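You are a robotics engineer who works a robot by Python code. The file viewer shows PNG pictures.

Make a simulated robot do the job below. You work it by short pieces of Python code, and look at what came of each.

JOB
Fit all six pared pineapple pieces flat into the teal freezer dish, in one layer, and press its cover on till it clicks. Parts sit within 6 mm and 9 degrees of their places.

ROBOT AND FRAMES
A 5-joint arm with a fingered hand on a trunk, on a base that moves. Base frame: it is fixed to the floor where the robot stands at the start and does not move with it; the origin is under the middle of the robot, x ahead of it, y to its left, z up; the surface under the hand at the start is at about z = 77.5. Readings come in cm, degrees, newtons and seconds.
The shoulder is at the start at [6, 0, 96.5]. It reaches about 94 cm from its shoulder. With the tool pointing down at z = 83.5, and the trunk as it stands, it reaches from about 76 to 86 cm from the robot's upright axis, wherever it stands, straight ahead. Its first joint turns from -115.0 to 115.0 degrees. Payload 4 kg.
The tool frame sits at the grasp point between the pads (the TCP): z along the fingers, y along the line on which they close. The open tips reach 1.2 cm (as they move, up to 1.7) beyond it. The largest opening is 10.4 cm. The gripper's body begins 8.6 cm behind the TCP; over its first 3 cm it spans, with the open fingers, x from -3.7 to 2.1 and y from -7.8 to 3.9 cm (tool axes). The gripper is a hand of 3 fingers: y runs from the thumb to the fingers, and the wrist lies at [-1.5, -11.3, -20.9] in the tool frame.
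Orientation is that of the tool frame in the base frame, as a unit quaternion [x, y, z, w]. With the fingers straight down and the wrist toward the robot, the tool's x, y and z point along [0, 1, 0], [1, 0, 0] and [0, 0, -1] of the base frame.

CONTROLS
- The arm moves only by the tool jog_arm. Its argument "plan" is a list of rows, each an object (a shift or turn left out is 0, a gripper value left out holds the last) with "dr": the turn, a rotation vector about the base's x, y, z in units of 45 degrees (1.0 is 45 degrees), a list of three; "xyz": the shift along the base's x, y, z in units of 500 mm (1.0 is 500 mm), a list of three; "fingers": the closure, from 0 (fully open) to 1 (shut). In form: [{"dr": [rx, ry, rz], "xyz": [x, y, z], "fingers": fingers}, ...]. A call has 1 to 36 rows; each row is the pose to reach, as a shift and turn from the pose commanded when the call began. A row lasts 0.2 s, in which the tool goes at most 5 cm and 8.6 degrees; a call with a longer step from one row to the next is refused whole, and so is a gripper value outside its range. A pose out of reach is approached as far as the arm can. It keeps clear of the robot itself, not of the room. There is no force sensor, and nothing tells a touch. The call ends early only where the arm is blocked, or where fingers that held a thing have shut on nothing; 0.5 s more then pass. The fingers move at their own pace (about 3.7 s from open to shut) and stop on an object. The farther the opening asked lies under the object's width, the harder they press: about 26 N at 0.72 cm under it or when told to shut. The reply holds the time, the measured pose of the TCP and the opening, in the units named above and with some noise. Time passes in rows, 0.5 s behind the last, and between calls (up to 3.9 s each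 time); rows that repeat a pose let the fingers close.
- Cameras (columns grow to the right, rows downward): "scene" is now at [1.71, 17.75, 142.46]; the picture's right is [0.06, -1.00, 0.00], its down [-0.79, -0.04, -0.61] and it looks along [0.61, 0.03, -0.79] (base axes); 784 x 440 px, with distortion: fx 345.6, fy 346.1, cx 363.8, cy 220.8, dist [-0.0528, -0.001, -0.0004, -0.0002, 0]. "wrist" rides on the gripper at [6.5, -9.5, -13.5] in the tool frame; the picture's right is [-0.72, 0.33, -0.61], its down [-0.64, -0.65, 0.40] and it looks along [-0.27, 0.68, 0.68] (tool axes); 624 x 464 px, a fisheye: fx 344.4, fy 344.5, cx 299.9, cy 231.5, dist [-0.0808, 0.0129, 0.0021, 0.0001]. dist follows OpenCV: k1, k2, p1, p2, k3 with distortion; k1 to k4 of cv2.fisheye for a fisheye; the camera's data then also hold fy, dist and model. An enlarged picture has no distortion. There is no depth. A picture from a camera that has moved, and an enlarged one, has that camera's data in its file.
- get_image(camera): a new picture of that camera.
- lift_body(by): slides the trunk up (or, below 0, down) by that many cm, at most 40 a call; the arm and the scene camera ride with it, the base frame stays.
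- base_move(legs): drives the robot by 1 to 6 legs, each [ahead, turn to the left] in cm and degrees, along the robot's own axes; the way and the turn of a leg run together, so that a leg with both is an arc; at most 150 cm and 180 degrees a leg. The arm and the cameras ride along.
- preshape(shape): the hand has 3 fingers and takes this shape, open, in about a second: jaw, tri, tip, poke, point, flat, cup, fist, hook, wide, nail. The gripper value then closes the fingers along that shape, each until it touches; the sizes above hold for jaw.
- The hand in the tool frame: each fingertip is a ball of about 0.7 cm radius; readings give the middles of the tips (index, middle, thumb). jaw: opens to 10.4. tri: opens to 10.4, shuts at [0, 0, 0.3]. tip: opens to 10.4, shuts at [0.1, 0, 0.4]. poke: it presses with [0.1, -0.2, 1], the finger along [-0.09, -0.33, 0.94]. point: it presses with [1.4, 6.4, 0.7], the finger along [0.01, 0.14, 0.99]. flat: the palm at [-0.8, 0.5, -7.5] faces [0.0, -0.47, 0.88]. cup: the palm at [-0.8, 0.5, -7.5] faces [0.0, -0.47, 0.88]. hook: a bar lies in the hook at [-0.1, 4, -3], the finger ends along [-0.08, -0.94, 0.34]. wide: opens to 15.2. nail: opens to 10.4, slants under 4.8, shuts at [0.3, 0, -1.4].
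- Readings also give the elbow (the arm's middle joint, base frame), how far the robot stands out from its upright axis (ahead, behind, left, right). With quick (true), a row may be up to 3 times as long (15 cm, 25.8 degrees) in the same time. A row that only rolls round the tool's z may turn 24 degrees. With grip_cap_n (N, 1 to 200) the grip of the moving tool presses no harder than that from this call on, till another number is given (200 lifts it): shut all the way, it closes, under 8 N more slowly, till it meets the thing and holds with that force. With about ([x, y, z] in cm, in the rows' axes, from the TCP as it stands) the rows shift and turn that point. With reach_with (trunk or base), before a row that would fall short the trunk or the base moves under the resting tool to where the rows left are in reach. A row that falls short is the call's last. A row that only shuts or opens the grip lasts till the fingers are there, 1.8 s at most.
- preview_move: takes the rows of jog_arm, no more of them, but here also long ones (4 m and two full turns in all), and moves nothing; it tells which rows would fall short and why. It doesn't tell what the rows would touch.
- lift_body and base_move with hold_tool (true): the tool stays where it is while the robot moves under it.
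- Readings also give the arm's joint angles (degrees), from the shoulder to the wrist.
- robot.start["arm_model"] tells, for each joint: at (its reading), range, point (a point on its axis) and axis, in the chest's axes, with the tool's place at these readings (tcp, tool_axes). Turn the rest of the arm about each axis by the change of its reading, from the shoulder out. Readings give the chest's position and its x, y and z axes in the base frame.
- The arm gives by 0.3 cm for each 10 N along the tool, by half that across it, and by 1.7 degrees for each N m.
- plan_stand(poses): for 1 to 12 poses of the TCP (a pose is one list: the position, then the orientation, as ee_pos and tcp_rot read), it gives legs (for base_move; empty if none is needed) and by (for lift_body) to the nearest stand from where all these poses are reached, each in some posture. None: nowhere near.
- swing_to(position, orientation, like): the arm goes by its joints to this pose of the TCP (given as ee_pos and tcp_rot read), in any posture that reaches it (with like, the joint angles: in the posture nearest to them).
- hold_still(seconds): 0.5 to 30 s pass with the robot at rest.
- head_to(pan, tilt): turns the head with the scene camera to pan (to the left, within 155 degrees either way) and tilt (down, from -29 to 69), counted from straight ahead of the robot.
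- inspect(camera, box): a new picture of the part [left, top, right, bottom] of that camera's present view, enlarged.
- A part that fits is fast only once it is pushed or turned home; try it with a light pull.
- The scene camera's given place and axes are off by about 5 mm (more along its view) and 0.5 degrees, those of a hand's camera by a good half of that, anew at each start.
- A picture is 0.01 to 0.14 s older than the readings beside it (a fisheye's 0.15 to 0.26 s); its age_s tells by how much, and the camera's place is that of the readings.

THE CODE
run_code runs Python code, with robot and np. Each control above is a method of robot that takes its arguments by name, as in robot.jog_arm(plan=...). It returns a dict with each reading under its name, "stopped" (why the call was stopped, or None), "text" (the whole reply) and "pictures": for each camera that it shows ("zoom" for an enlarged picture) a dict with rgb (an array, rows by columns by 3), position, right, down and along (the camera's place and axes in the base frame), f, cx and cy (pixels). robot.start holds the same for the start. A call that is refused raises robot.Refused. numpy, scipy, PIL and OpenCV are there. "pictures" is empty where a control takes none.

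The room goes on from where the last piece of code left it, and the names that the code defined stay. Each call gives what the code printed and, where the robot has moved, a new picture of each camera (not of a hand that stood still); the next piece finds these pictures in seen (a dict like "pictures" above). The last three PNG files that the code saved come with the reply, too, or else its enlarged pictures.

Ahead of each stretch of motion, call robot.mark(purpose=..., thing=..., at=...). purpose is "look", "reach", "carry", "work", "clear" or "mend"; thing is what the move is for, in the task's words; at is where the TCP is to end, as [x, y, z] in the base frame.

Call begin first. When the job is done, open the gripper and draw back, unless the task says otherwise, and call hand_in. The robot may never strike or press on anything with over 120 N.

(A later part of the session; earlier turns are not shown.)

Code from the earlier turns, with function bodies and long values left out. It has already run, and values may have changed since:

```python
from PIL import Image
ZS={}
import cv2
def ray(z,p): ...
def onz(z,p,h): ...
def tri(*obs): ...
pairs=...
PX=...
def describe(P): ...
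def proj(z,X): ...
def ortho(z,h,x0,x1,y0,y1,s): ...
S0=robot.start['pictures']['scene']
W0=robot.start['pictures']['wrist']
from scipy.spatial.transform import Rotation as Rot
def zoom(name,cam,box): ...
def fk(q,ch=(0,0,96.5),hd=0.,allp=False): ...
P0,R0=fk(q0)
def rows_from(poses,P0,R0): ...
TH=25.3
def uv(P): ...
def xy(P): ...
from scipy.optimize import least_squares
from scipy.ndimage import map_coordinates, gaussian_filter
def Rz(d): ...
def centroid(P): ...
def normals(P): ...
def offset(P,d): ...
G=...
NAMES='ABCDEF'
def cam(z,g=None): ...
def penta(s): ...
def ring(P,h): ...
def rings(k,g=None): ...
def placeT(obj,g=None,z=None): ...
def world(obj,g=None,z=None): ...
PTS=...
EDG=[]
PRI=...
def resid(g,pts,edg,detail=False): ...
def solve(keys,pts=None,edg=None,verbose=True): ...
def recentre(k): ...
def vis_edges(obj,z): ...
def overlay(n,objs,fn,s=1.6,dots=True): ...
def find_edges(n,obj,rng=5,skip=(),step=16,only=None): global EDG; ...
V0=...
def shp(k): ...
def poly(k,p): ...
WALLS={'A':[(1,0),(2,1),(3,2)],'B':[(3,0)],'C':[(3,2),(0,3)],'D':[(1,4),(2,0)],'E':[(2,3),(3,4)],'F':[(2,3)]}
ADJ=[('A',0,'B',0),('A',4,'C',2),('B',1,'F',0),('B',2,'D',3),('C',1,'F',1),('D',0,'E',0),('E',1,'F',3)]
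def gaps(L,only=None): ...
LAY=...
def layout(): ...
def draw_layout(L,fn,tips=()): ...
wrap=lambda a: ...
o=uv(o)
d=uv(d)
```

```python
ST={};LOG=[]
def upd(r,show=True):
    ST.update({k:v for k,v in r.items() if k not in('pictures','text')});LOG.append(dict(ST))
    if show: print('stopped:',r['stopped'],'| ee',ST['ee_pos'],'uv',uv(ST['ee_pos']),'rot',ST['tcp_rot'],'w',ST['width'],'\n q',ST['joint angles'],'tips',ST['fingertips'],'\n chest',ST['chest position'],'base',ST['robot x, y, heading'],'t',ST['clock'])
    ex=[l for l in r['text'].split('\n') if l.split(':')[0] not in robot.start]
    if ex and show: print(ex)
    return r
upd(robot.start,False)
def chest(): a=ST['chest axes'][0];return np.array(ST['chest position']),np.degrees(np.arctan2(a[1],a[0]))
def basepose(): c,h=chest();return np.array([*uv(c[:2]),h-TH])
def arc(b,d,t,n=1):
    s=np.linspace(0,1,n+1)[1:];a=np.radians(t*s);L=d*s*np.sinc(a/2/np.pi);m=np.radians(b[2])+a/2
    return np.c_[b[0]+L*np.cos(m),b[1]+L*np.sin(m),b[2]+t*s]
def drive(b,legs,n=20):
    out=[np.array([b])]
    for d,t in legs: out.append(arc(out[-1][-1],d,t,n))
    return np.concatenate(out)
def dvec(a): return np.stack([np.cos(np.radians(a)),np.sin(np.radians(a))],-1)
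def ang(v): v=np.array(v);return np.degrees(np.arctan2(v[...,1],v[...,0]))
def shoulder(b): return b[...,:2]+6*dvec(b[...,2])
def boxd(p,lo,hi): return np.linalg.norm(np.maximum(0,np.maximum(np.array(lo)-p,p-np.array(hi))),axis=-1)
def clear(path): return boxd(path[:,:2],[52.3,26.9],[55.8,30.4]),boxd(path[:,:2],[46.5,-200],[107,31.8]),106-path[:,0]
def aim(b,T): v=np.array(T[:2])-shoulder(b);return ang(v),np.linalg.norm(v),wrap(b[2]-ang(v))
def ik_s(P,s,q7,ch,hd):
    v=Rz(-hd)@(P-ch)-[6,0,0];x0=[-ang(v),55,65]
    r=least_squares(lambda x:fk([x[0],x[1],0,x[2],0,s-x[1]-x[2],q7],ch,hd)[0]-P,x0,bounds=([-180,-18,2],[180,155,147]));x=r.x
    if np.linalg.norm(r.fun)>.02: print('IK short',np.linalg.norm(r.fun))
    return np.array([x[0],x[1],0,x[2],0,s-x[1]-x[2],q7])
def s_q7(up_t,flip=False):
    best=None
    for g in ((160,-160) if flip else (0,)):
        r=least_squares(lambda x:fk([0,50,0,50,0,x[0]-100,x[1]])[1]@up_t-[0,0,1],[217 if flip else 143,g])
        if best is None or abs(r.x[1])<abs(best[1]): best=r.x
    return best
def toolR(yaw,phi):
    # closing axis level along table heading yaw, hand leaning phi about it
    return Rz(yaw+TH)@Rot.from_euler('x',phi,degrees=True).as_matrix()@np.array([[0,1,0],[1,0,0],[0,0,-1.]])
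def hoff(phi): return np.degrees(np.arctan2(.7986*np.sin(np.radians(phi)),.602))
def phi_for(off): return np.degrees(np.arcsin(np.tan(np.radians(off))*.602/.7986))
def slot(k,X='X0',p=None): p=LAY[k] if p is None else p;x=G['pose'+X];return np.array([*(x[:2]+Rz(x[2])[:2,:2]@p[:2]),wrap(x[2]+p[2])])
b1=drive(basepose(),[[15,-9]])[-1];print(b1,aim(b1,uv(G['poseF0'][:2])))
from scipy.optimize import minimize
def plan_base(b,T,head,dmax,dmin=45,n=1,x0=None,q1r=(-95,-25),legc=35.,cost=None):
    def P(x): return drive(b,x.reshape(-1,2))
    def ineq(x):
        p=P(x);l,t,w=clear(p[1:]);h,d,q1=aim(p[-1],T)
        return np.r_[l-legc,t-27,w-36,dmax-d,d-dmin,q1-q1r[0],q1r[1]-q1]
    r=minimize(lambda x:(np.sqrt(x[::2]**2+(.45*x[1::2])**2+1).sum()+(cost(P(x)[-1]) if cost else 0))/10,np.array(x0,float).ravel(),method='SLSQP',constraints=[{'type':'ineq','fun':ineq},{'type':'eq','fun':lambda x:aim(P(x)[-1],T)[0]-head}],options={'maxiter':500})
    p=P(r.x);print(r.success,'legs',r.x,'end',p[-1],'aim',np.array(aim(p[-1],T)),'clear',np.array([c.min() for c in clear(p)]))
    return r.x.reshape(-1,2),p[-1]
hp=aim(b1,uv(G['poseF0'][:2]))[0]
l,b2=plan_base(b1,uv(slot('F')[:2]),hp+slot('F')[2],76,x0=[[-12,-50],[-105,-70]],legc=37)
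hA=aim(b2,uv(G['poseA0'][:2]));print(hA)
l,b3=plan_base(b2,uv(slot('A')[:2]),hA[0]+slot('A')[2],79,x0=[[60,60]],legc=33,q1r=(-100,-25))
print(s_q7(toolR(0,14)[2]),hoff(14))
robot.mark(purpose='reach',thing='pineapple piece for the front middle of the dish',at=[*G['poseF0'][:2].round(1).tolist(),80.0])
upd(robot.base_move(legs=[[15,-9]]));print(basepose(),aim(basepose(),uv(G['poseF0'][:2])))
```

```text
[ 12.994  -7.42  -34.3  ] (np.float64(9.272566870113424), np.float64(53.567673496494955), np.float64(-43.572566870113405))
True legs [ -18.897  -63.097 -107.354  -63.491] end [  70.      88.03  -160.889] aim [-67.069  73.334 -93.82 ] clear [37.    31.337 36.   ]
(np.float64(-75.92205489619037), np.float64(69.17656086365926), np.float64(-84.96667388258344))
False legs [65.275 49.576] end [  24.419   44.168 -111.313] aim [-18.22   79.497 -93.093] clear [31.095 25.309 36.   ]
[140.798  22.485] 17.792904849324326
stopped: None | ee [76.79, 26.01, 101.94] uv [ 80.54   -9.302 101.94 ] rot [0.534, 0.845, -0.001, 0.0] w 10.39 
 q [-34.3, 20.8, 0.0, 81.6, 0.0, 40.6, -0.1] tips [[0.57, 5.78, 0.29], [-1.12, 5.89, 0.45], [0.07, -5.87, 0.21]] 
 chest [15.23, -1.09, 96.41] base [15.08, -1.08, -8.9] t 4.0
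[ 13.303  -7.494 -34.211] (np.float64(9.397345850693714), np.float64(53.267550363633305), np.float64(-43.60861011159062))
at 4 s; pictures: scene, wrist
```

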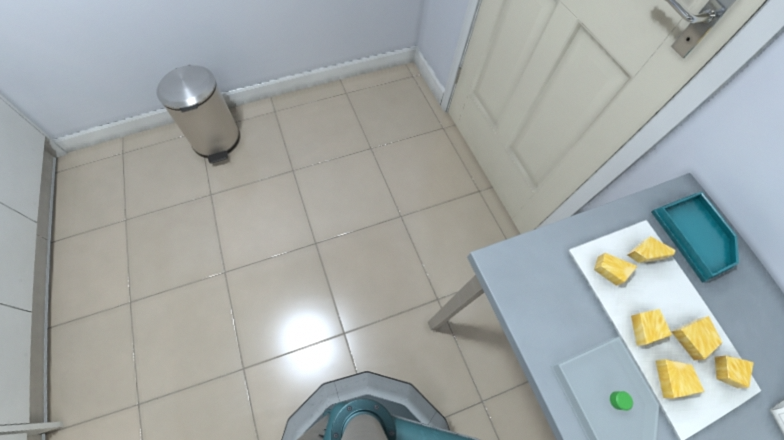

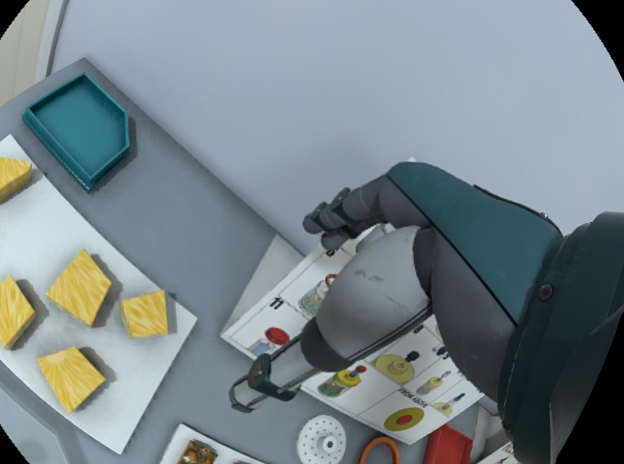

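```python
RCT=R0.T@np.stack([W0['right'],W0['down'],W0['along']],1);PCT=np.array([6.5,-9.5,-13.5])
def toolpose(z):
    R=Rot.from_matrix(np.stack([z['right'],z['down'],z['along']],1)@RCT.T).as_matrix();return z['position']-R@PCT,R
def full(c,view):
    z=dict(robot.get_image(camera=c)['pictures'][c]);z['cam']=c;z['view']=view
    if c=='wrist': z['tool']=toolpose(z);TOOL[view[1:]]=z['tool']
    elif view[1:] in TOOL: z['tool']=TOOL[view[1:]]
    ZS[view]=z;return z
TOOL={}
def snap(view,name,X,pad=1.2,minw=None):
    z=ZS[view];h,w=z['rgb'].shape[:2];p=proj(cam(z),X);lo=p.min(0);hi=p.max(0);c=(lo+hi)/2;s=(hi-lo)*pad/2
    if z['cam']=='wrist': s=np.maximum(s,minw or 42)
    else: s=np.maximum(s,[50,28])
    lo=np.maximum(c-s,0);hi=np.minimum(c+s,[w,h])
    if (hi-lo).min()<25: return None
    n=view+'_'+name;q=zoom(n,z['cam'],[*lo,*hi]);q['view']=view
    if 'tool' in z: q['tool']=z['tool']
    return n
def snap_obj(view,o,**k): return snap(view,o,np.concatenate(list(world(o,None,ZS[view]).values())),**k)
def addview(v,sp=.03,sr=.03): G['view'+v]=np.zeros(6);PRI['view'+v]=(np.zeros(6),np.array([sp]*3+[sr]*3))
z=full('wrist','w2');full('scene','s2');print(z['tool'][0],ST['ee_pos'],fk(ST['joint angles'],*chest())[0],toolpose(W0)[0]);print(RCT.T)
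V2={}
for v,ks in (('w2','CDEFX'),('s2','ABCDEFXL')):
    for k in ks:
        n=snap_obj(v,k+'0')
        if n: V2[n]=k
for v in ('s0','s1','s2','w0','w2'): addview(v)
def errs(names=None):
    for n in names:
        e=[x for x in EDG if x[0]==n];r=resid(G,[],e,True)
        print(n,' '.join('%s%s%d%s:%.1f(%d)'%(x[1][0],x[2][0][0],x[2][1],'v' if x[2][0]!=x[3][0] else '',-np.median(y)*.8,len(y)) for x,y in zip(e,r)))
for n,k in V2.items(): find_edges(n,k+'0',rng=8 if k in NAMES else 4)
errs(V2)
PTS0=PTS;PTS=[p for p in PTS if p[2]=='knob' or p[1]=='L0']
def allkeys(): return [k for k in G if not(k.startswith('pose') and k[4] in NAMES and k[5]=='0')]
solve(allkeys(),verbose=False)
for n,ks in {**V0,**V2}.items():
    for k in ks: find_edges(n,k+'0',rng=3)
solve(allkeys());errs(V2);layout()
overlay('w2_X0',['X0'],'a.png',2);overlay('w2_F0',['F0'],'b.png');overlay('s2_L0',['L0'],'c.png')
```

```text
[ 76.776  25.941 101.856] [76.79, 26.01, 101.94] [ 76.814  26.047 101.93 ] [ 56.596  36.397 101.805]
[[-0.72   0.326 -0.613]
 [-0.64  -0.653  0.405]
 [-0.268  0.684  0.679]]
w2_C0 Cs0:1.1(10) Cs1v:0.7(2) Cb1:1.1(10) Cb2v:0.9(2) Cs2:0.6(4) Cs3:0.2(8)
w2_D0 Ds0:2.1(10) Db2:-0.1(10) Db3v:-1.3(2) Ds3:-1.2(10)
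w2_E0 Es0:5.1(10) Es1v:-2.7(2) Eb2:-3.6(10) Eb3v:-4.0(2) Es3:-2.7(10)
w2_F0 Fs0:-1.3(10) Fs1:0.3(9) Fs2:2.7(10) Fs3:0.2(10)
w2_X0 Xo0:-4.0(9) Xf0:1.7(10) Xi0:2.1(10) Xo1:2.6(5) Xf1:-2.9(4) Xi1:2.5(4) Xo2:0.9(7) Xl2:1.1(7) Xo3:-1.4(10) Xb3:-0.8(10) Xl3:-2.0(10) Xo4:-0.5(10) Xi4:-1.1(10)
s2_A0 As0:0.2(10) As1:-1.7(2) As2v:-1.3(3) Ab2:-1.2(10) Ab3:-0.0(6) Ab4:2.0(9) Ab0v:1.5(4)
s2_B0 Bs0:-0.7(10) Bs1:-2.0(9) Bs2v:-1.4(4) Bb2:0.7(10) Bb3:2.0(6) Bb0v:1.2(4)
s2_C0 Cs0:-1.7(9) Cs1:-1.2(8) Cs2v:-0.8(4) Cb2:1.8(10) Cb3v:0.3(4) Cs3:1.0(9)
s2_D0 Dt0:-1.0(10) Ds1:-1.3(10) Ds2v:-0.5(5) Db2:1.2(9) Db3:1.0(10) Db0v:0.5(5)
s2_E0 Es0:-0.9(10) Es1v:0.3(5) Eb1:0.7(10) Eb2:1.0(8) Eb3v:0.1(5) Es3:-0.3(10)
s2_F0 Fs0:-0.5(10) Fs1:-1.5(10) Fs2:0.2(10) Fs3v:0.2(5) Fb3:1.5(10) Fb0v:0.3(4)
s2_X0 Xo0:-1.9(10) Xf0:0.4(10) Xi0:0.5(10) Xo1:0.6(6) Xf1:-0.6(6) Xi1:-0.5(6) Xo2:-0.6(7) Xo3:0.1(10) Xb3:0.2(10) Xl3:-0.2(10) Xo4:3.7(10) Xi4:0.9(10)
s2_L0 Lt1:-1.3(6) Lb3:1.1(7)
rms 0.6008986178293115 1659
scene [-0.076  0.342  0.184 -0.335  0.293  0.053] +- [0.038 0.127 0.197 0.028 0.054 0.081]
wrist [ 0.068  0.024 -0.561  0.095  0.001 -0.074] +- [0.137 0.136 0.181 0.061 0.06  0.072]
zt [77.284] +- [0.23]
zb [0.94] +- [0.016]
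H [2.465] +- [0.02]
ch [0.101] +- [0.019]
shapeX [10.911 15.023  3.945  4.442  0.449  2.579  1.179  0.409  1.102  0.058] +- [0.033 0.034 0.018 0.019 0.008 0.017 0.02  0.015 0.008 0.012]
poseX0 [78.88  57.163 25.368] +- [0.177 0.145 0.1  ]
shapeL [12.668 16.477  4.479  4.97   3.163 -0.073  0.063  1.3    1.808] +- [0.03  0.036 0.028 0.029 0.026 0.059 0.07  0.1   0.132]
poseL0 [52.572 24.092 25.289] +- [0.107 0.088 0.111]
views0 [-0.001  0.002 -0.004 -0.008 -0.013  0.007] +- [0.03  0.03  0.026 0.026 0.025 0.021]
views1 [-0.014 -0.01   0.011  0.009  0.004 -0.   ] +- [0.028 0.027 0.027 0.024 0.024 0.022]
views2 [ 0.017  0.007 -0.009 -0.025  0.002 -0.009] +- [0.027 0.027 0.024 0.022 0.023 0.02 ]
vieww0 [ 0.01   0.003  0.056 -0.022 -0.015 -0.039] +- [0.027 0.026 0.024 0.024 0.027 0.023]
vieww2 [-0.012 -0.002 -0.054  0.025  0.011  0.041] +- [0.027 0.026 0.024 0.025 0.027 0.023]
w2_C0 Cs0:0.0(10) Cs1v:-0.1(2) Cb1:0.0(10) Cb2v:-0.3(2) Cs2:0.0(5) Cs3:0.2(8)
w2_D0 Ds0:0.0(10) Db2:-0.1(10) Db3v:0.1(2) Ds3:0.3(10)
w2_E0 Es0:0.0(10) Es1v:-1.2(2) Eb1:0.3(10) Eb2:-0.1(10) Eb3v:0.1(2) Es3:-0.1(10)
w2_F0 Fs0:0.1(10) Fs1:0.1(9) Fs2:0.2(10) Fs3:0.0(10)
w2_X0 Xo0:-1.9(10) Xf0:0.3(9) Xi0:0.6(10) Xo1:0.2(5) Xi1:0.3(4) Xo2:-0.3(7) Xb2:-0.2(5) Xl2:-0.2(6) Xo3:0.3(7) Xb3:0.7(10) Xl3:-0.3(10) Xo4:0.1(10) Xi4:-0.5(10)
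s2_A0 As0:0.2(10) As1:0.1(2) As2v:0.1(3) Ab2:-0.2(10) Ab3:-0.4(6) Ab4:0.1(9) Ab0v:0.1(4)
s2_B0 Bs0:-0.3(10) Bs1:-0.0(9) Bs2v:-0.2(4) Bb2:-0.1(10) Bb3:-0.1(6) Bb0v:-0.0(4)
s2_C0 Cs0:-0.1(9) Cs1:-0.2(8) Cs2v:-0.2(4) Cb2:-0.0(10) Cb3v:-0.2(4) Cs3:0.0(9)
s2_D0 Dt0:0.0(10) Ds1:0.0(10) Ds2v:0.0(4) Db2:0.3(9) Db3:-0.2(10) Db0v:-0.2(5)
s2_E0 Es0:-0.0(10) Es1v:-0.1(5) Eb1:-0.3(10) Eb2:0.1(8) Eb3v:-0.1(5) Es3:0.0(10)
s2_F0 Fs0:-0.0(10) Fs1:-0.1(10) Fs2:-0.0(10) Fs3v:-0.2(5) Fb3:-0.1(10) Fb0v:-0.1(4)
s2_X0 Xo0:-2.0(10) Xf0:0.1(10) Xi0:0.2(10) Xo1:1.0(6) Xf1:-0.4(6) Xi1:-0.2(6) Xo2:0.2(8) Xo3:-0.2(9) Xb3:-0.1(10) Xl3:-0.3(10) Xo4:2.4(10) Xi4:-0.2(10)
s2_L0 Lt0:-2.6(10) Lt1:0.1(5) Lb3:-0.1(8) Lb4:-3.5(8)
gap 0.08062283730420644
{'A': array([ 1.843, -4.247, 35.007]), 'B': array([   2.501,   -0.268, -155.06 ]), 'C': array([ -3.003,  -4.984, 164.997]), 'D': array([  2.336,   4.575, 145.697]), 'E': array([-2.924,  5.622,  9.672]), 'F': array([  -2.756,    0.302, -101.609])}
{'Aw0': array([0.013, 0.018]), 'Aw1': array([0.068, 0.053]), 'Aw2': array([0.042, 0.033]), 'Bw0': array([0.024, 0.018]), 'Cw2': array([0.062, 0.061]), 'Cw3': array([0.037, 0.019]), 'Dw4': array([0.071, 0.058]), 'Dw0': array([0.028, 0.022]), 'Ew3': array([0.02 , 0.019]), 'Ew4': array([0.05 , 0.045]), 'Fw3': array([0.036, 0.023]), 'AB': array([0.087, 0.102]), 'AC': array([0.067, 0.072]), 'BF': array([0.066, 0.063]), 'BD': array([0.093, 0.107]), 'CF': array([0.098, 0.099]), 'DE': array([0.056, 0.066]), 'EF': array([0.093, 0.094])}
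at 4 s; pictures: a.png, b.png, c.png
```

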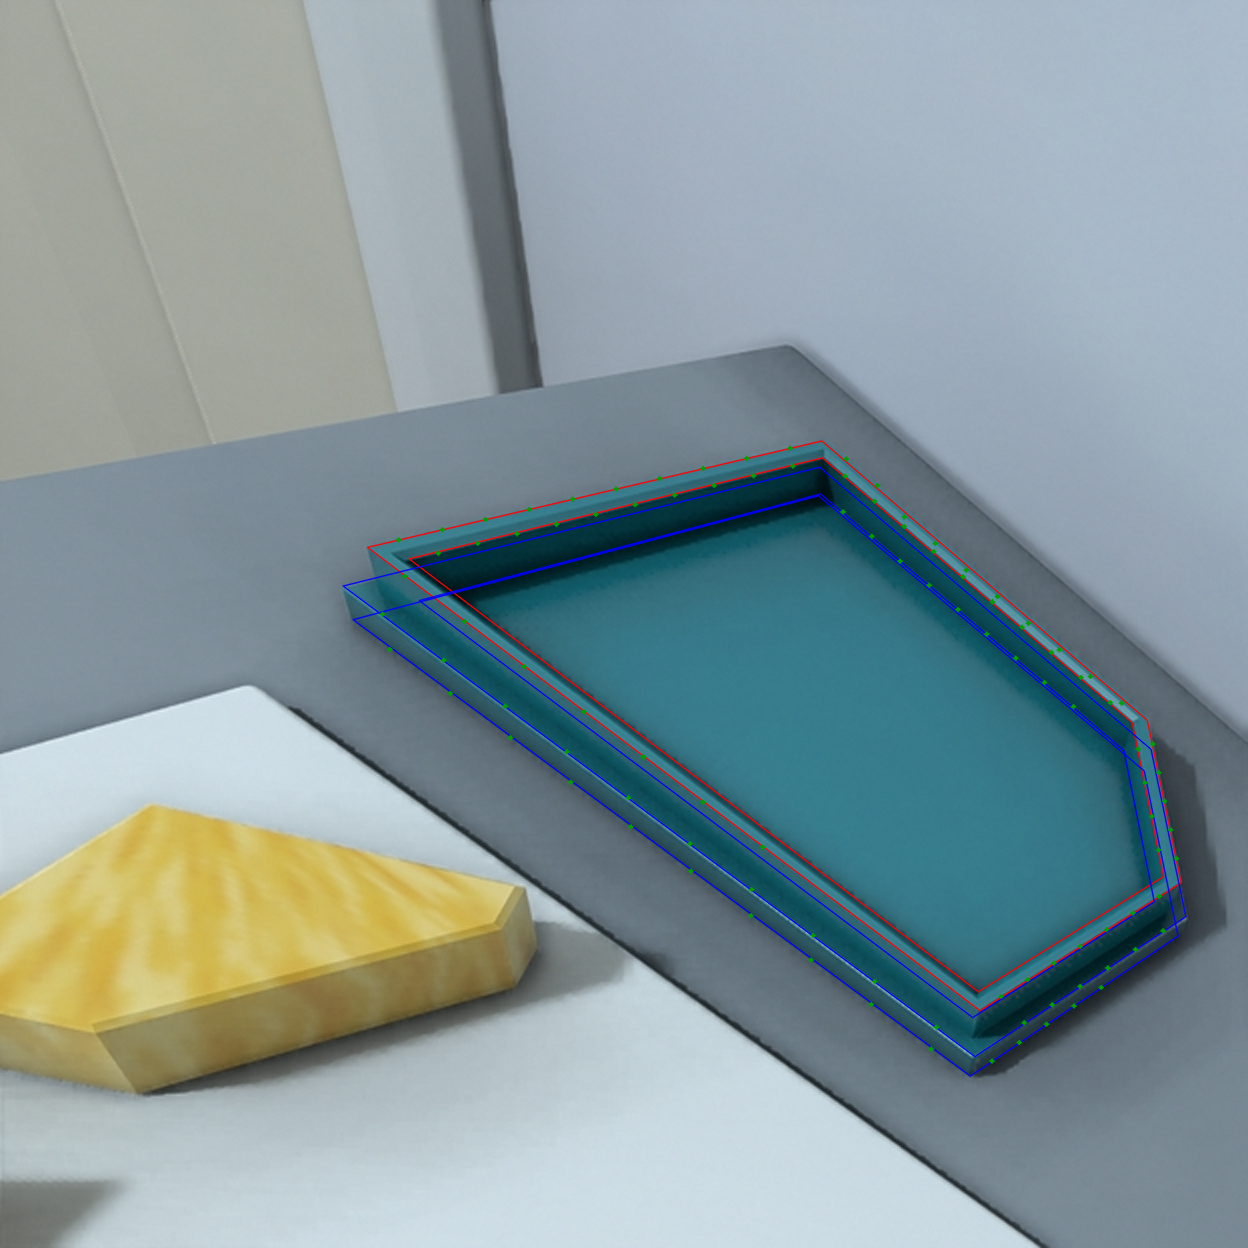

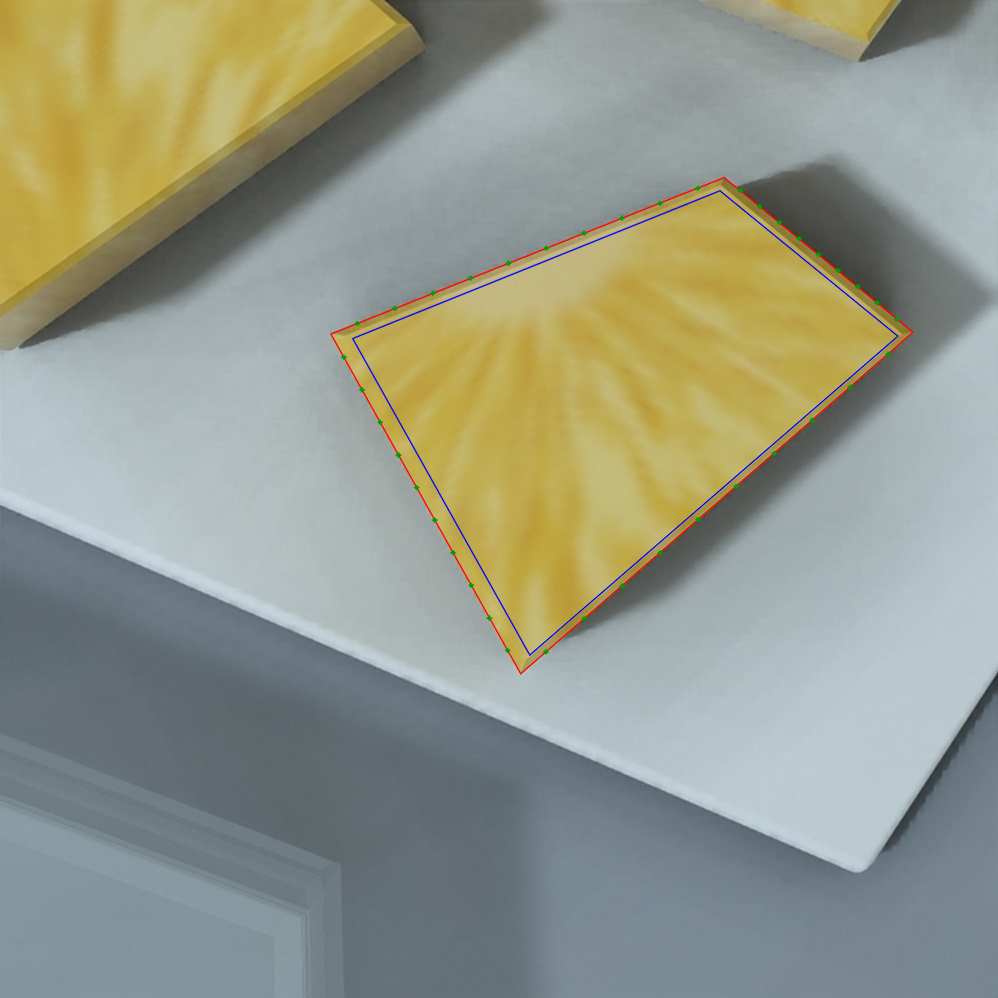

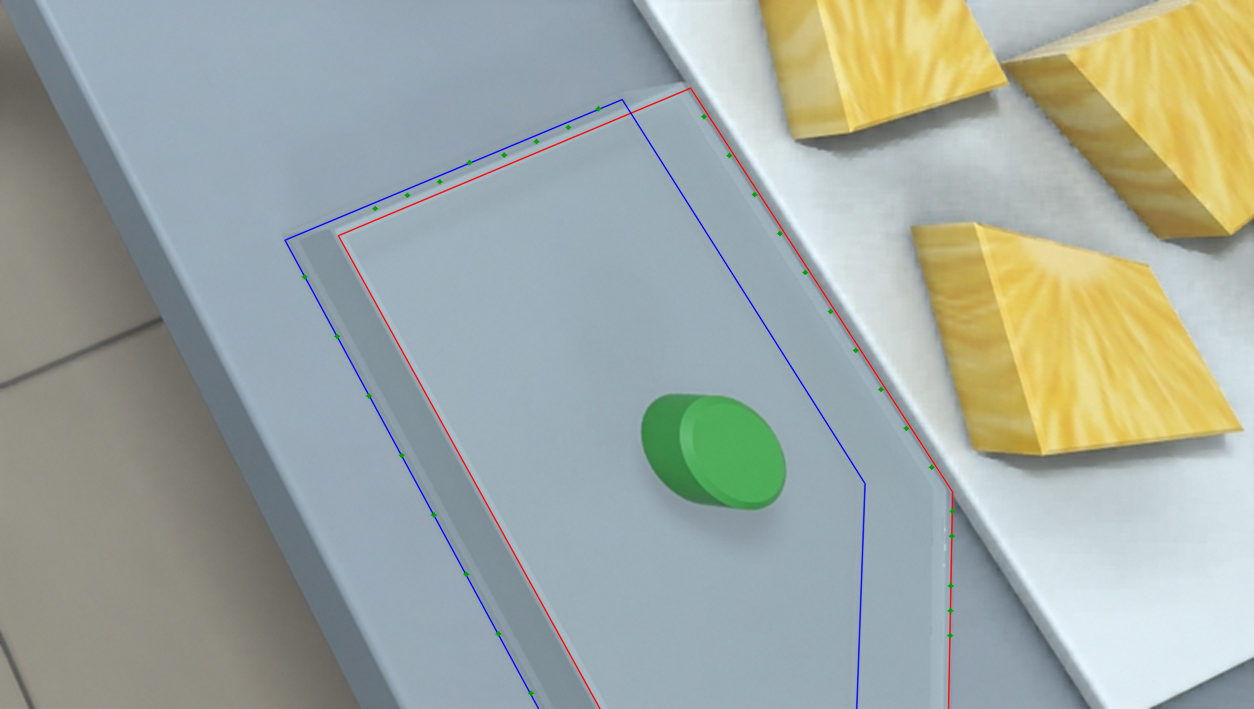

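```python
for k in NAMES: recentre(k)
import io,contextlib
with contextlib.redirect_stdout(io.StringIO()): layout()
FING=[0.]
def clo(w): return float(np.clip(1-w/10.4,0,1))
def now():
    q=np.array(ST['joint angles']);ch,hd=chest();P,R=fk(q,ch,hd);return P,R,q[1]+q[3]+q[5],q[6]
def path(wps,v=4.,w=7.,cut=0.,nmin=2):
    """wps: list of (P,s,q7,fingers); model poses, corners rounded, eased at both ends"""
    P,R,s,q7=now();ch,hd=chest()
    K=np.array([[*P,s,q7,FING[0]]]+[[*a,b,c,d] for a,b,c,d in wps],float)
    def dur(D): return np.maximum.reduce([np.linalg.norm(D[:,:3],axis=1)/v,(np.hypot(D[:,3],D[:,4])+np.linalg.norm(D[:,:2],axis=1)*.7)/w,np.abs(D[:,5])/.054,np.full(len(D),1e-3)])
    T=np.r_[0,np.cumsum(dur(np.diff(K,axis=0)))];n=max(nmin,int(np.ceil(T[-1]+1.5)))
    sp=np.minimum(1,np.minimum(np.arange(n)+1,n-np.arange(n))/2.5);t=np.cumsum(sp)/sp.sum()*T[-1]
    at=lambda t:np.stack([np.interp(t,T,K[:,j]) for j in range(6)],1)
    c=np.minimum(cut,np.minimum(t,T[-1]-t));X=np.mean([at(t+c*a) for a in np.linspace(-1,1,9)],0)
    Q=[ik_s(x[:3],x[3],x[4],ch,hd) for x in X]
    rows=rows_from([fk(q,ch,hd) for q in Q],P,R)
    for r,x in zip(rows,X): r['fingers']=float(np.clip(x[5],0,1))
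    return rows,np.array(Q),X
def go(wps,cap=None,dry=False,extra=0,**k):
    rows,Q,X=path(wps,**k);rows+=[rows[-1]]*extra
    t=robot.preview_move(plan=rows)['text'].split('\n')[0]
    print(len(rows),'rows; q end',Q[-1].round(1),'q6 max %.0f'%Q[:,5].max(),t)
    if dry or 'every row' not in t: print('NOT MOVED');return None
    r=robot.jog_arm(plan=rows,**({'grip_cap_n':cap} if cap else {}));FING[0]=rows[-1]['fingers'];upd(r)
    print(' aimed',X[-1,:3],'model now',now()[0]);return r
def grasp(obj,e,lat=0.,depth=.55,tips=None,flip=False,dyaw=0.,dy=0.,verbose=True):
    """fingers square on edge e; lat: tool-x of the piece's centre; depth: highest tip centre under the top"""
    k=obj[0];p=G['pose'+obj];Pw=poly(k,p);n=normals(Pw);c=centroid(Pw);ch,hd=chest();ztop=world(obj)['top'][0,2]
    tips=np.array(tips if tips is not None else [[.6,3.3,.7],[-1.1,3.3,.8],[0,-3.3,.6]],float)
    yaw=ang(n[e])-TH+dyaw;f=int(np.argmin(n@n[e]));P=np.array([*c,ztop])
    for it in range(4):
        h=aim(basepose(),uv(P[:2]))[0]+(180 if flip else 0);phi=phi_for(wrap(h-yaw));R=toolR(yaw,phi)
        ex=np.array([*dvec(yaw+TH+90),0]);ey=R[:,1];T=(tips*[1,0,1])@R.T
        P=np.array([*c,0])-ex*(lat+(T@ex)@[.25,.25,.5]);P[2]=ztop-depth-T[:,2].max()
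        ys=np.array([((Pw[j]-(P+t)[:2])@n[j]+.7)/(ey[:2]@n[j]) for t,j in zip(T,(e,e,f))])
        P=P+ey*(ys@[.25,.25,.5]+dy)
    if verbose:
        al=[]
        for t,j,y in zip(T,(e,e,f),ys-ys@[.25,.25,.5]):
            d=Pw[(j+1)%len(Pw)]-Pw[j];L=np.linalg.norm(d);al.append('%.1f/%.1f'%(((P+t+y*ey)[:2]-Pw[j])@d/L,L))
        print('phi %.1f width %.2f'%(phi,ys[:2].mean()-ys[2]-1.4),'along edges',al,'depths',ztop-(P+T)[:,2],'P',P)
    s,q7=s_q7(R[2],flip)
    return P,s,q7,ys[:2].mean()-ys[2]-1.4
P,s,q7,w=grasp('F0',1,depth=.7);print(s,q7)
go([(P+[0,0,3.0],s,q7,clo(w+1.3))],cap=10)
```

```text
phi 13.8 width 5.45 along edges ['0.9/4.4', '2.6/4.4', '2.2/6.1'] depths [0.7   1.203 0.746] P [64.967 28.128 80.526]
140.853405705166 22.208112376745124
9 rows; q end [-40.5  18.    0.  120.5   0.    2.4  22.2] q6 max 38 every row is in reach
stopped: None | ee [64.87, 27.96, 83.64] uv [70.597 -2.445 83.64 ] rot [0.611, 0.782, 0.076, -0.094] w 6.83 
 q [-40.5, 17.9, 0.0, 120.8, 0.0, 2.0, 22.2] tips [[0.58, 3.96, 0.4], [-1.14, 4.05, 0.36], [-0.02, -4.08, 0.31]] 
 chest [15.25, -1.09, 96.41] base [15.07, -1.07, -8.9] t 6.2
["joints allow a turn about the tool's z of: [0.0, 0.0]"]
 aimed [64.967 28.128 83.526] model now [64.916 28.046 83.471]
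at 6 s; pictures: scene, wrist
```

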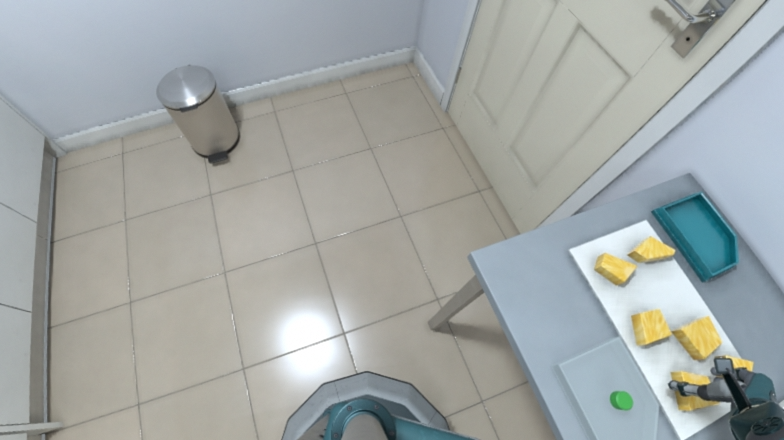

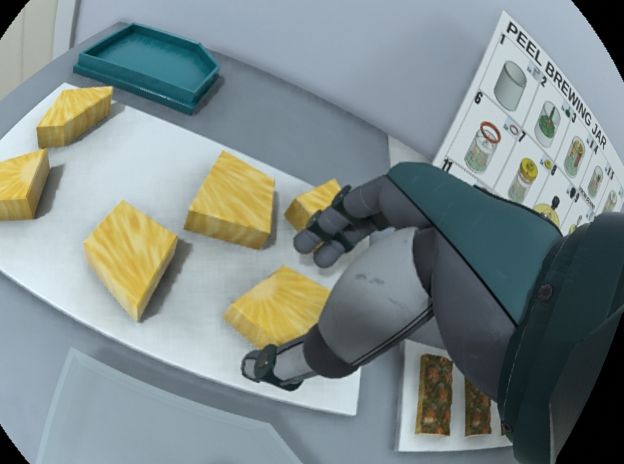

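```python
z=full('wrist','w3');full('scene','s3');addview('w3',.05,.05);addview('s3',.05,.05);print(z['tool'][0])
for v in ('s0','s1','s2','w0','w2'): PRI['view'+v]=(np.zeros(6),np.full(6,.05))
V3={snap_obj('w3',k+'0',pad=1.15):k for k in 'ACDFX'}
for n,k in V3.items(): find_edges(n,k+'0',rng=10 if k in NAMES else 4)
errs(V3)
solve(['vieww3','wrist'],verbose=False)
for n,k in V3.items(): find_edges(n,k+'0',rng=4)
solve(allkeys());errs(V3)
def tipsw(z): P,R=z['tool'];return P+np.array(ST['fingertips'])@R.T
def draw_tips(n,fn,s=1.6):
    im=np.array(Image.open(fn));c=cam(ZS[n])
    for t in tipsw(ZS[n]):
        d=t-c['position'];a=np.cross(d,[0,0,1.]);a/=np.linalg.norm(a);b=np.cross(d,a);b/=np.linalg.norm(b);th=np.linspace(0,2*np.pi,30)
        p=proj(c,t+.7*(np.outer(np.cos(th),a)+np.outer(np.sin(th),b)));cv2.polylines(im,[np.round(((p+.5)*s-.5)*16).astype(np.int32)],True,(255,0,255),1,cv2.LINE_AA,4)
    Image.fromarray(im).save(fn)
n=snap('w3','tips',np.r_[tipsw(z),world('F0')['bot']],pad=1.4);overlay(n,['F0'],'a.png');draw_tips(n,'a.png')
n=snap('s3','tips',tipsw(z));overlay(n,['F0'],'b.png');draw_tips(n,'b.png')
overlay('w3_X0',['X0'],'c.png',2)
```

```text
[64.844 28.033 83.342]
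w3_A0 At0:-6.5(10) As1v:-8.4(5) Ab2:2.3(10) Ab3:6.9(7) Ab4v:9.0(6) As4:0.2(10)
w3_C0 Cs1v:-7.9(4) Cb1:-5.3(10) Cs3:1.0(10)
w3_D0 Ds2v:-7.6(6) Ds3:7.3(10)
w3_F0 
w3_X0 Xo0:-2.6(10) Xf0:-4.1(5) Xi0:-4.1(4) Xo1:-3.8(5) Xo2:-1.7(5) Xb2:-1.6(5) Xl2:-1.5(5) Xo3:0.9(3) Xb3:4.1(2) Xo4:-1.2(9) Xi4:-2.5(10)
rms 0.5973384750885121 1907
scene [-0.103  0.198  0.008 -0.342  0.205 -0.048] +- [0.049 0.104 0.162 0.037 0.06  0.09 ]
wrist [ 0.143 -0.245 -0.529  0.138 -0.098 -0.15 ] +- [0.117 0.112 0.185 0.063 0.065 0.078]
zt [77.26] +- [0.211]
zb [0.93] +- [0.014]
H [2.496] +- [0.016]
ch [0.121] +- [0.015]
shapeX [10.969 15.083  3.965  4.473  0.439  2.585  1.155  0.415  1.107  0.082] +- [0.034 0.037 0.018 0.02  0.008 0.015 0.017 0.012 0.008 0.011]
poseX0 [78.985 57.493 25.473] +- [0.208 0.142 0.107]
shapeL [12.712 16.532  4.495  4.987  3.17  -0.072  0.062  1.3    1.817] +- [0.033 0.04  0.029 0.03  0.026 0.059 0.07  0.1   0.132]
poseL0 [52.673 24.262 25.424] +- [0.127 0.091 0.116]
views0 [-0.02   0.012 -0.016 -0.019  0.012  0.004] +- [0.049 0.049 0.039 0.039 0.037 0.032]
views1 [-0.043 -0.024  0.027  0.024  0.012 -0.001] +- [0.044 0.044 0.043 0.036 0.037 0.033]
views2 [ 0.056  0.038 -0.017 -0.02   0.006 -0.008] +- [0.042 0.042 0.037 0.034 0.035 0.031]
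vieww0 [-0.031 -0.009  0.04  -0.027 -0.019 -0.037] +- [0.038 0.034 0.034 0.033 0.036 0.031]
vieww2 [ 0.    -0.    -0.111  0.047 -0.001  0.063] +- [0.039 0.039 0.034 0.035 0.041 0.031]
vieww3 [ 0.038 -0.016  0.08  -0.015  0.022 -0.012] +- [0.036 0.04  0.038 0.034 0.037 0.031]
views3 [0. 0. 0. 0. 0. 0.] +- [0.05 0.05 0.05 0.05 0.05 0.05]
w3_A0 At0:0.3(10) As1v:-0.4(5) Ab2:-0.1(10) Ab3:0.1(6) Ab4v:0.1(6) As4:-0.1(10)
w3_C0 Cs0:-0.7(10) Cs1v:0.1(4) Cb1:0.1(10) Cb2:-0.2(10) Cb3v:-0.1(4) Cs3:0.0(10)
w3_D0 Dt0:0.2(10) Ds1:-0.0(8) Ds2v:-0.2(6) Db2:0.2(10) Db3v:-0.1(6) Ds3:0.0(10)
w3_F0 
w3_X0 Xf0:-0.1(10) Xi0:0.0(10) Xo1:0.4(5) Xf1:-0.3(5) Xi1:-0.2(5) Xo2:-0.4(5) Xb2:-0.1(2) Xl2:-0.0(5) Xo3:-0.4(10) Xb3:-0.0(10) Xl3:-0.1(10) Xo4:-3.7(4) Xi4:-0.3(10)
at 6 s; pictures: a.png, b.png, c.png
```

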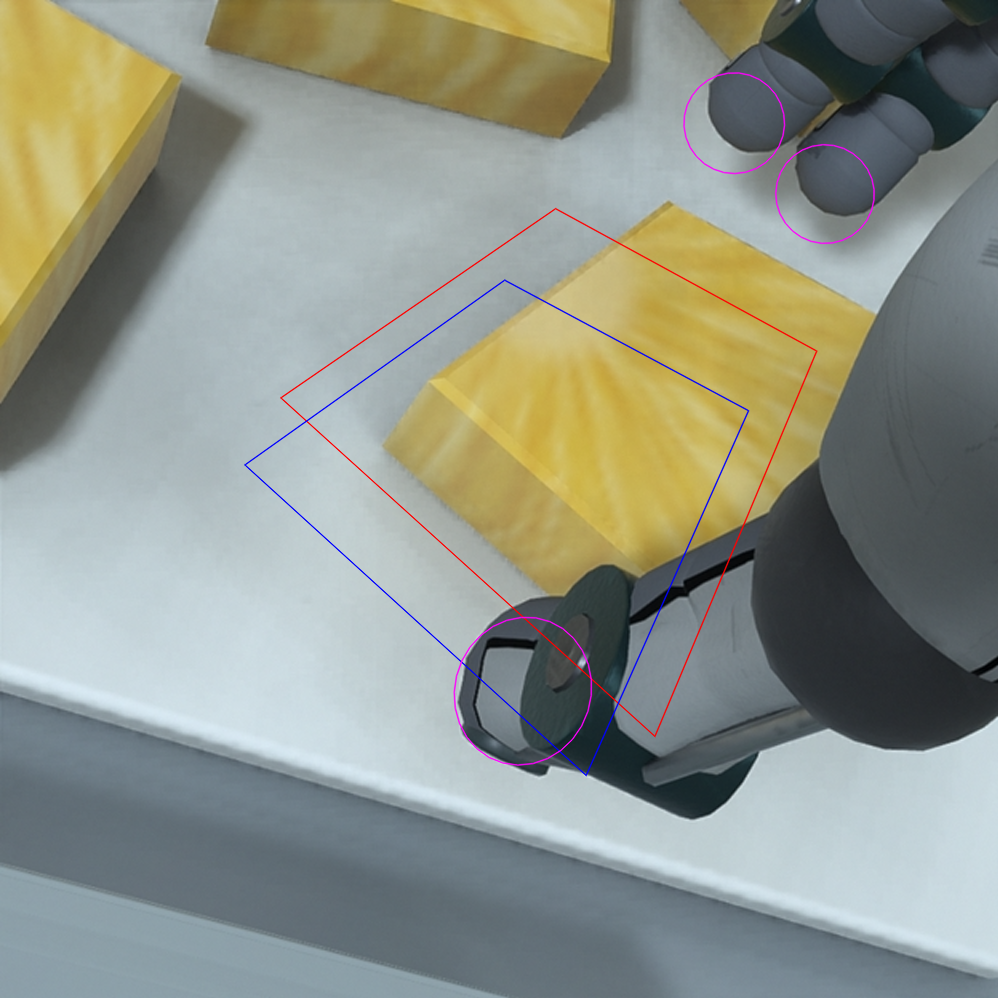

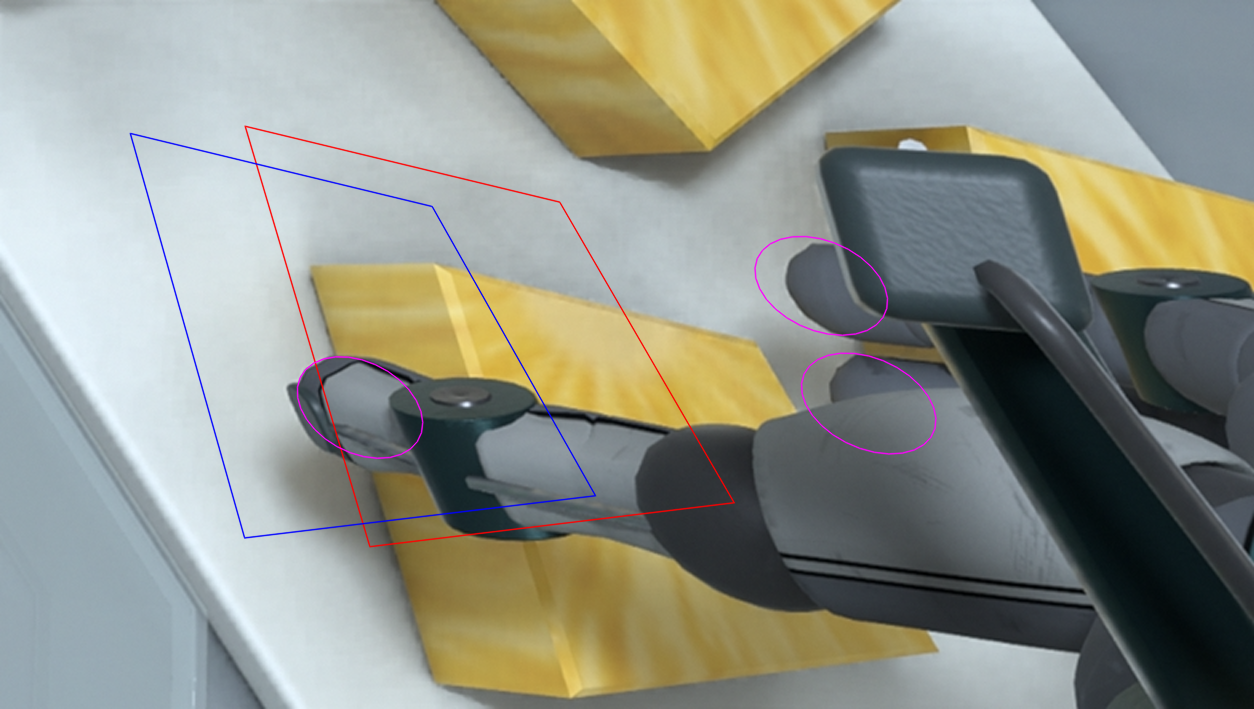

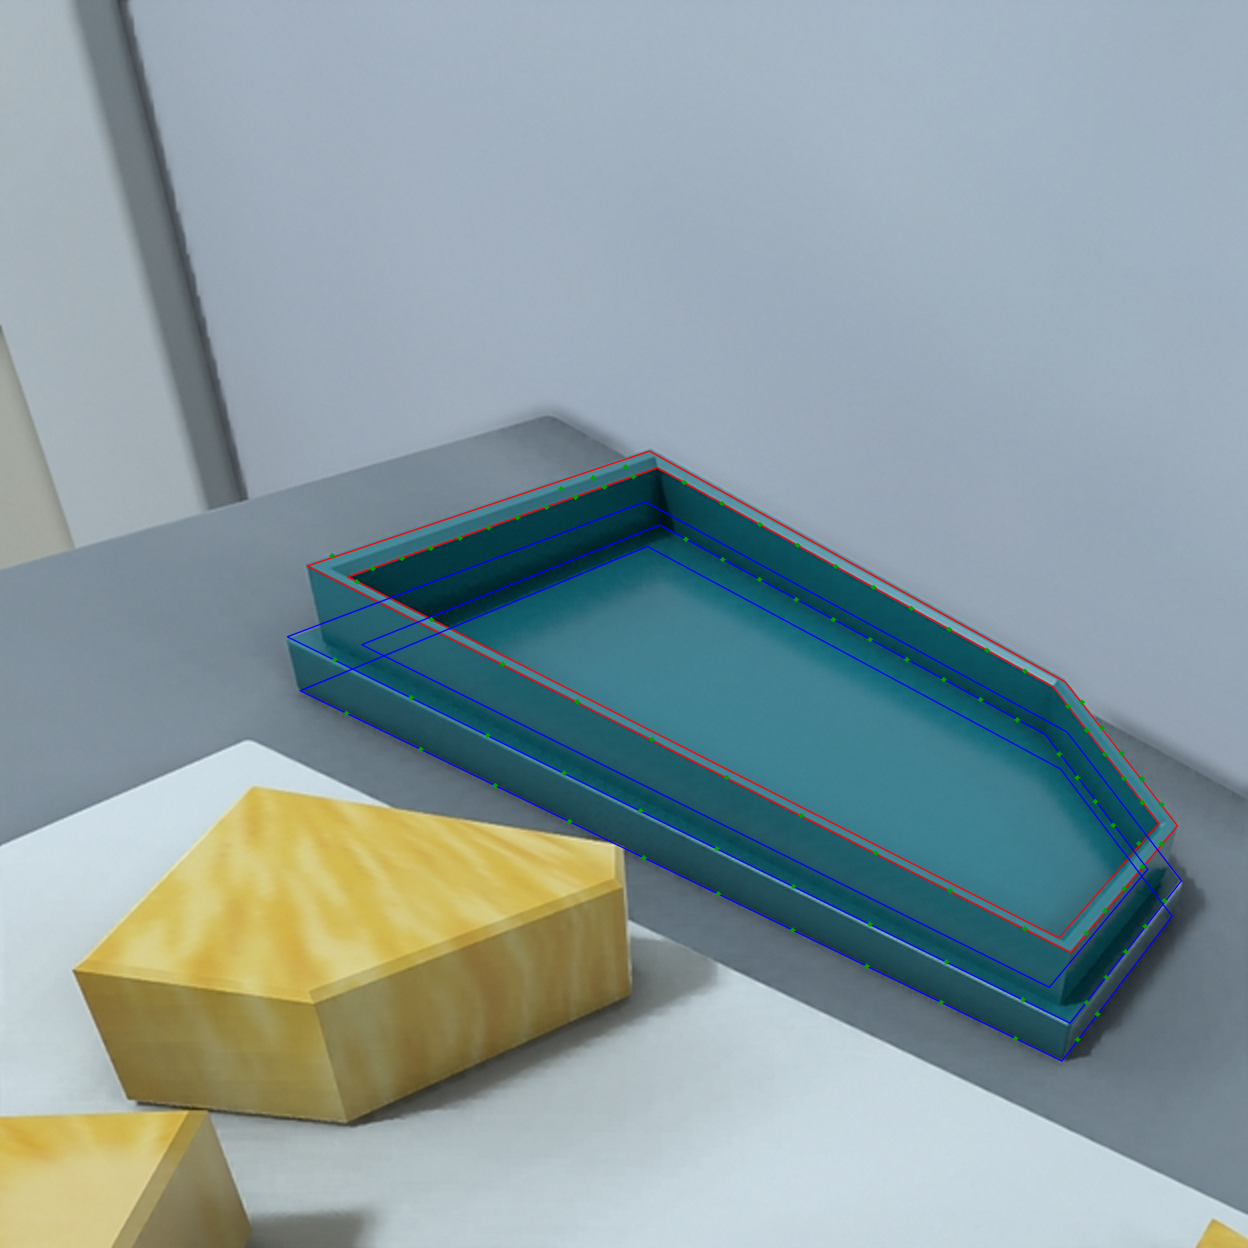

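```python
G['poseF1']=G['poseF0'].copy()
d16=lambda p,s=1.6:tuple((np.array(p)+.5)/s-.5)
pts=[('w3_tips','F1',rg,i,d16(p)) for rg,i,p in [('sh',0,(428,381)),('sh',1,(669,201)),('bot',0,(384,444))]]+[('s3_tips','F1',rg,i,d16(p)) for rg,i,p in [('sh',0,(432,265)),('sh',1,(757,342)),('sh',2,(939,650)),('sh',3,(572,697)),('bot',0,(311,267)),('bot',3,(434,684))]]
solve(['poseF1'],pts,[])
for k in 'ABC': find_edges(snap_obj('s3',k+'0'),k+'0',rng=4)
for n in ('w3_tips','s3_tips'): find_edges(n,'F1',rng=3)
def sub(*vs): return [e for e in EDG if ZS[e[0]]['view'] in vs]
solve(['poseF1','views3'],[],sub('w3','s3'));print(uv(G['poseF1'][:2])-uv(G['poseF0'][:2]));errs(['w3_tips','s3_tips','s3_A0','s3_B0','s3_C0'])
overlay('w3_tips',['F1'],'a.png')
n=snap_obj('w3','E0');overlay(n,['E0'],'b.png');draw_tips(n,'b.png')
for a,b in (((752,108),(842,285)),((843,170),(886,398))):
    X,e=tri((cam(ZS['w3_tips']),d16(a)),(cam(ZS['s3_tips']),d16(b)));print(X,e,z['tool'][1].T@(X-z['tool'][0]))
print(aim(basepose(),uv(G['poseF1'][:2])))
P,s,q7,w=grasp('F1',1,depth=.8,tips=ST['fingertips']);print(s,q7)
```

```text
rms 1.9997218034194986 18
poseF1 [67.334 26.3    0.448] +- [0.022 0.019 0.295]
rms 0.45773392703626287 409
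poseF1 [67.365 26.333  0.051] +- [0.012 0.008 0.115]
views3 [-0.011 -0.01   0.005  0.018 -0.007 -0.005] +- [0.031 0.032 0.032 0.024 0.027 0.019]
[ 1.466 -2.697]
w3_tips 
s3_tips Fs0:0.1(10) Fs1:0.1(3) Fs2:0.1(9) Fs3v:0.1(2) Fb3:-0.1(7) Fb0v:0.1(4)
s3_A0 As0:-0.1(10) As1:0.3(2) As2v:0.1(4) Ab2:0.2(10) Ab3:-0.0(6) Ab4:0.2(9) Ab0v:0.3(4)
s3_B0 Bs0:-0.2(10) Bs1:-0.0(9) Bs2v:-0.2(4) Bb2:-0.1(10) Bb3:-0.2(6) Bb0v:0.0(4)
s3_C0 Cs0:0.0(9) Cs1:-0.0(8) Cs2v:-0.1(4) Cb2:-0.0(10) Cb3v:-0.1(4) Cs3:-0.0(9)
[68.757 29.617 83.277] 0.05435139418757765 [0.556 4.18  0.218]
[69.295 28.082 82.919] 0.10686282077675745 [-1.103  4.329  0.18 ]
(np.float64(6.246013121907937), np.float64(54.196751009578605), np.float64(-40.47991832797334))
phi 11.3 width 5.46 along edges ['0.9/4.5', '2.6/4.5', '2.3/6.2'] depths [0.8   1.098 0.829] P [67.546 26.643 80.165]
141.5472423498027 18.368938380577745
at 6 s; pictures: a.png, b.png
```

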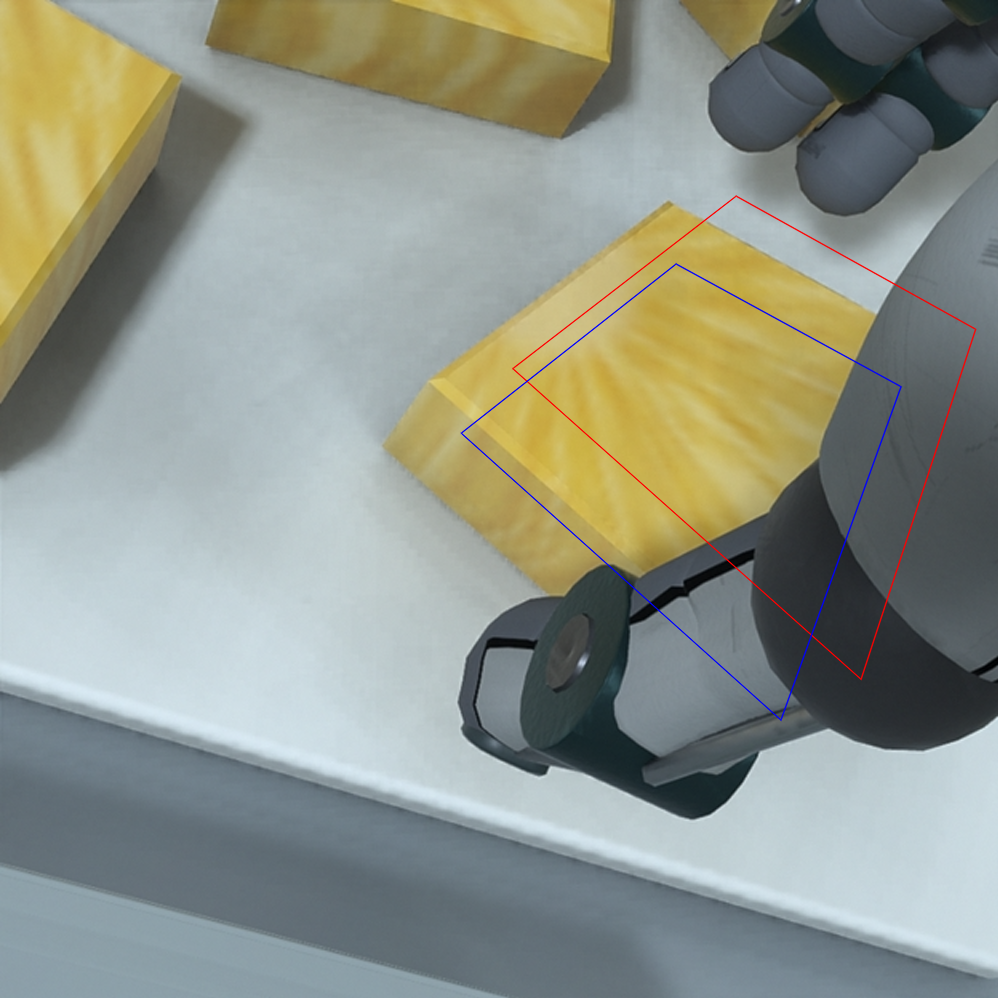

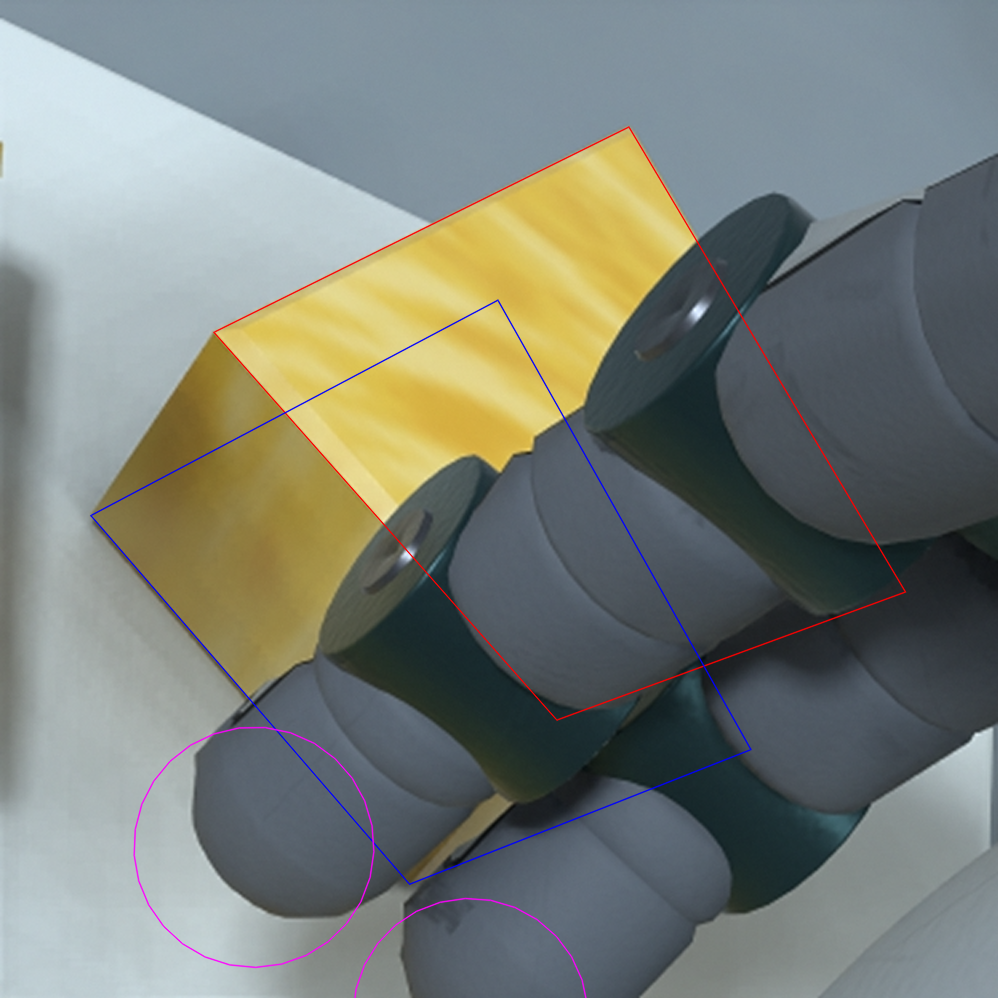

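```python
print(ZS['w3']['age_s'],ZS['s3']['age_s'])
upd(robot.hold_still(seconds=0.5))
z=full('wrist','w4');full('scene','s4');addview('w4',.07,.05);addview('s4',.05,.05);print(z['tool'][0])
for v in ('w4','s4'):
    n=snap_obj(v,'F1',pad=1.5);overlay(n,['F1'],v+'.png')
```

```text
0.212 0.126
stopped: None | ee [64.89, 27.97, 83.66] uv [70.619 -2.444 83.66 ] rot [0.611, 0.782, 0.076, -0.094] w 6.85 
 q [-40.5, 17.9, 0.0, 120.8, 0.0, 2.0, 22.2] tips [[0.74, 4.15, 0.43], [-1.13, 4.01, 0.41], [-0.05, -4.22, 0.32]] 
 chest [15.24, -1.09, 96.41] base [15.07, -1.07, -8.9] t 6.7
[64.856 28.042 83.353]
at 7 s; pictures: scene, wrist, w4.png, s4.png
```

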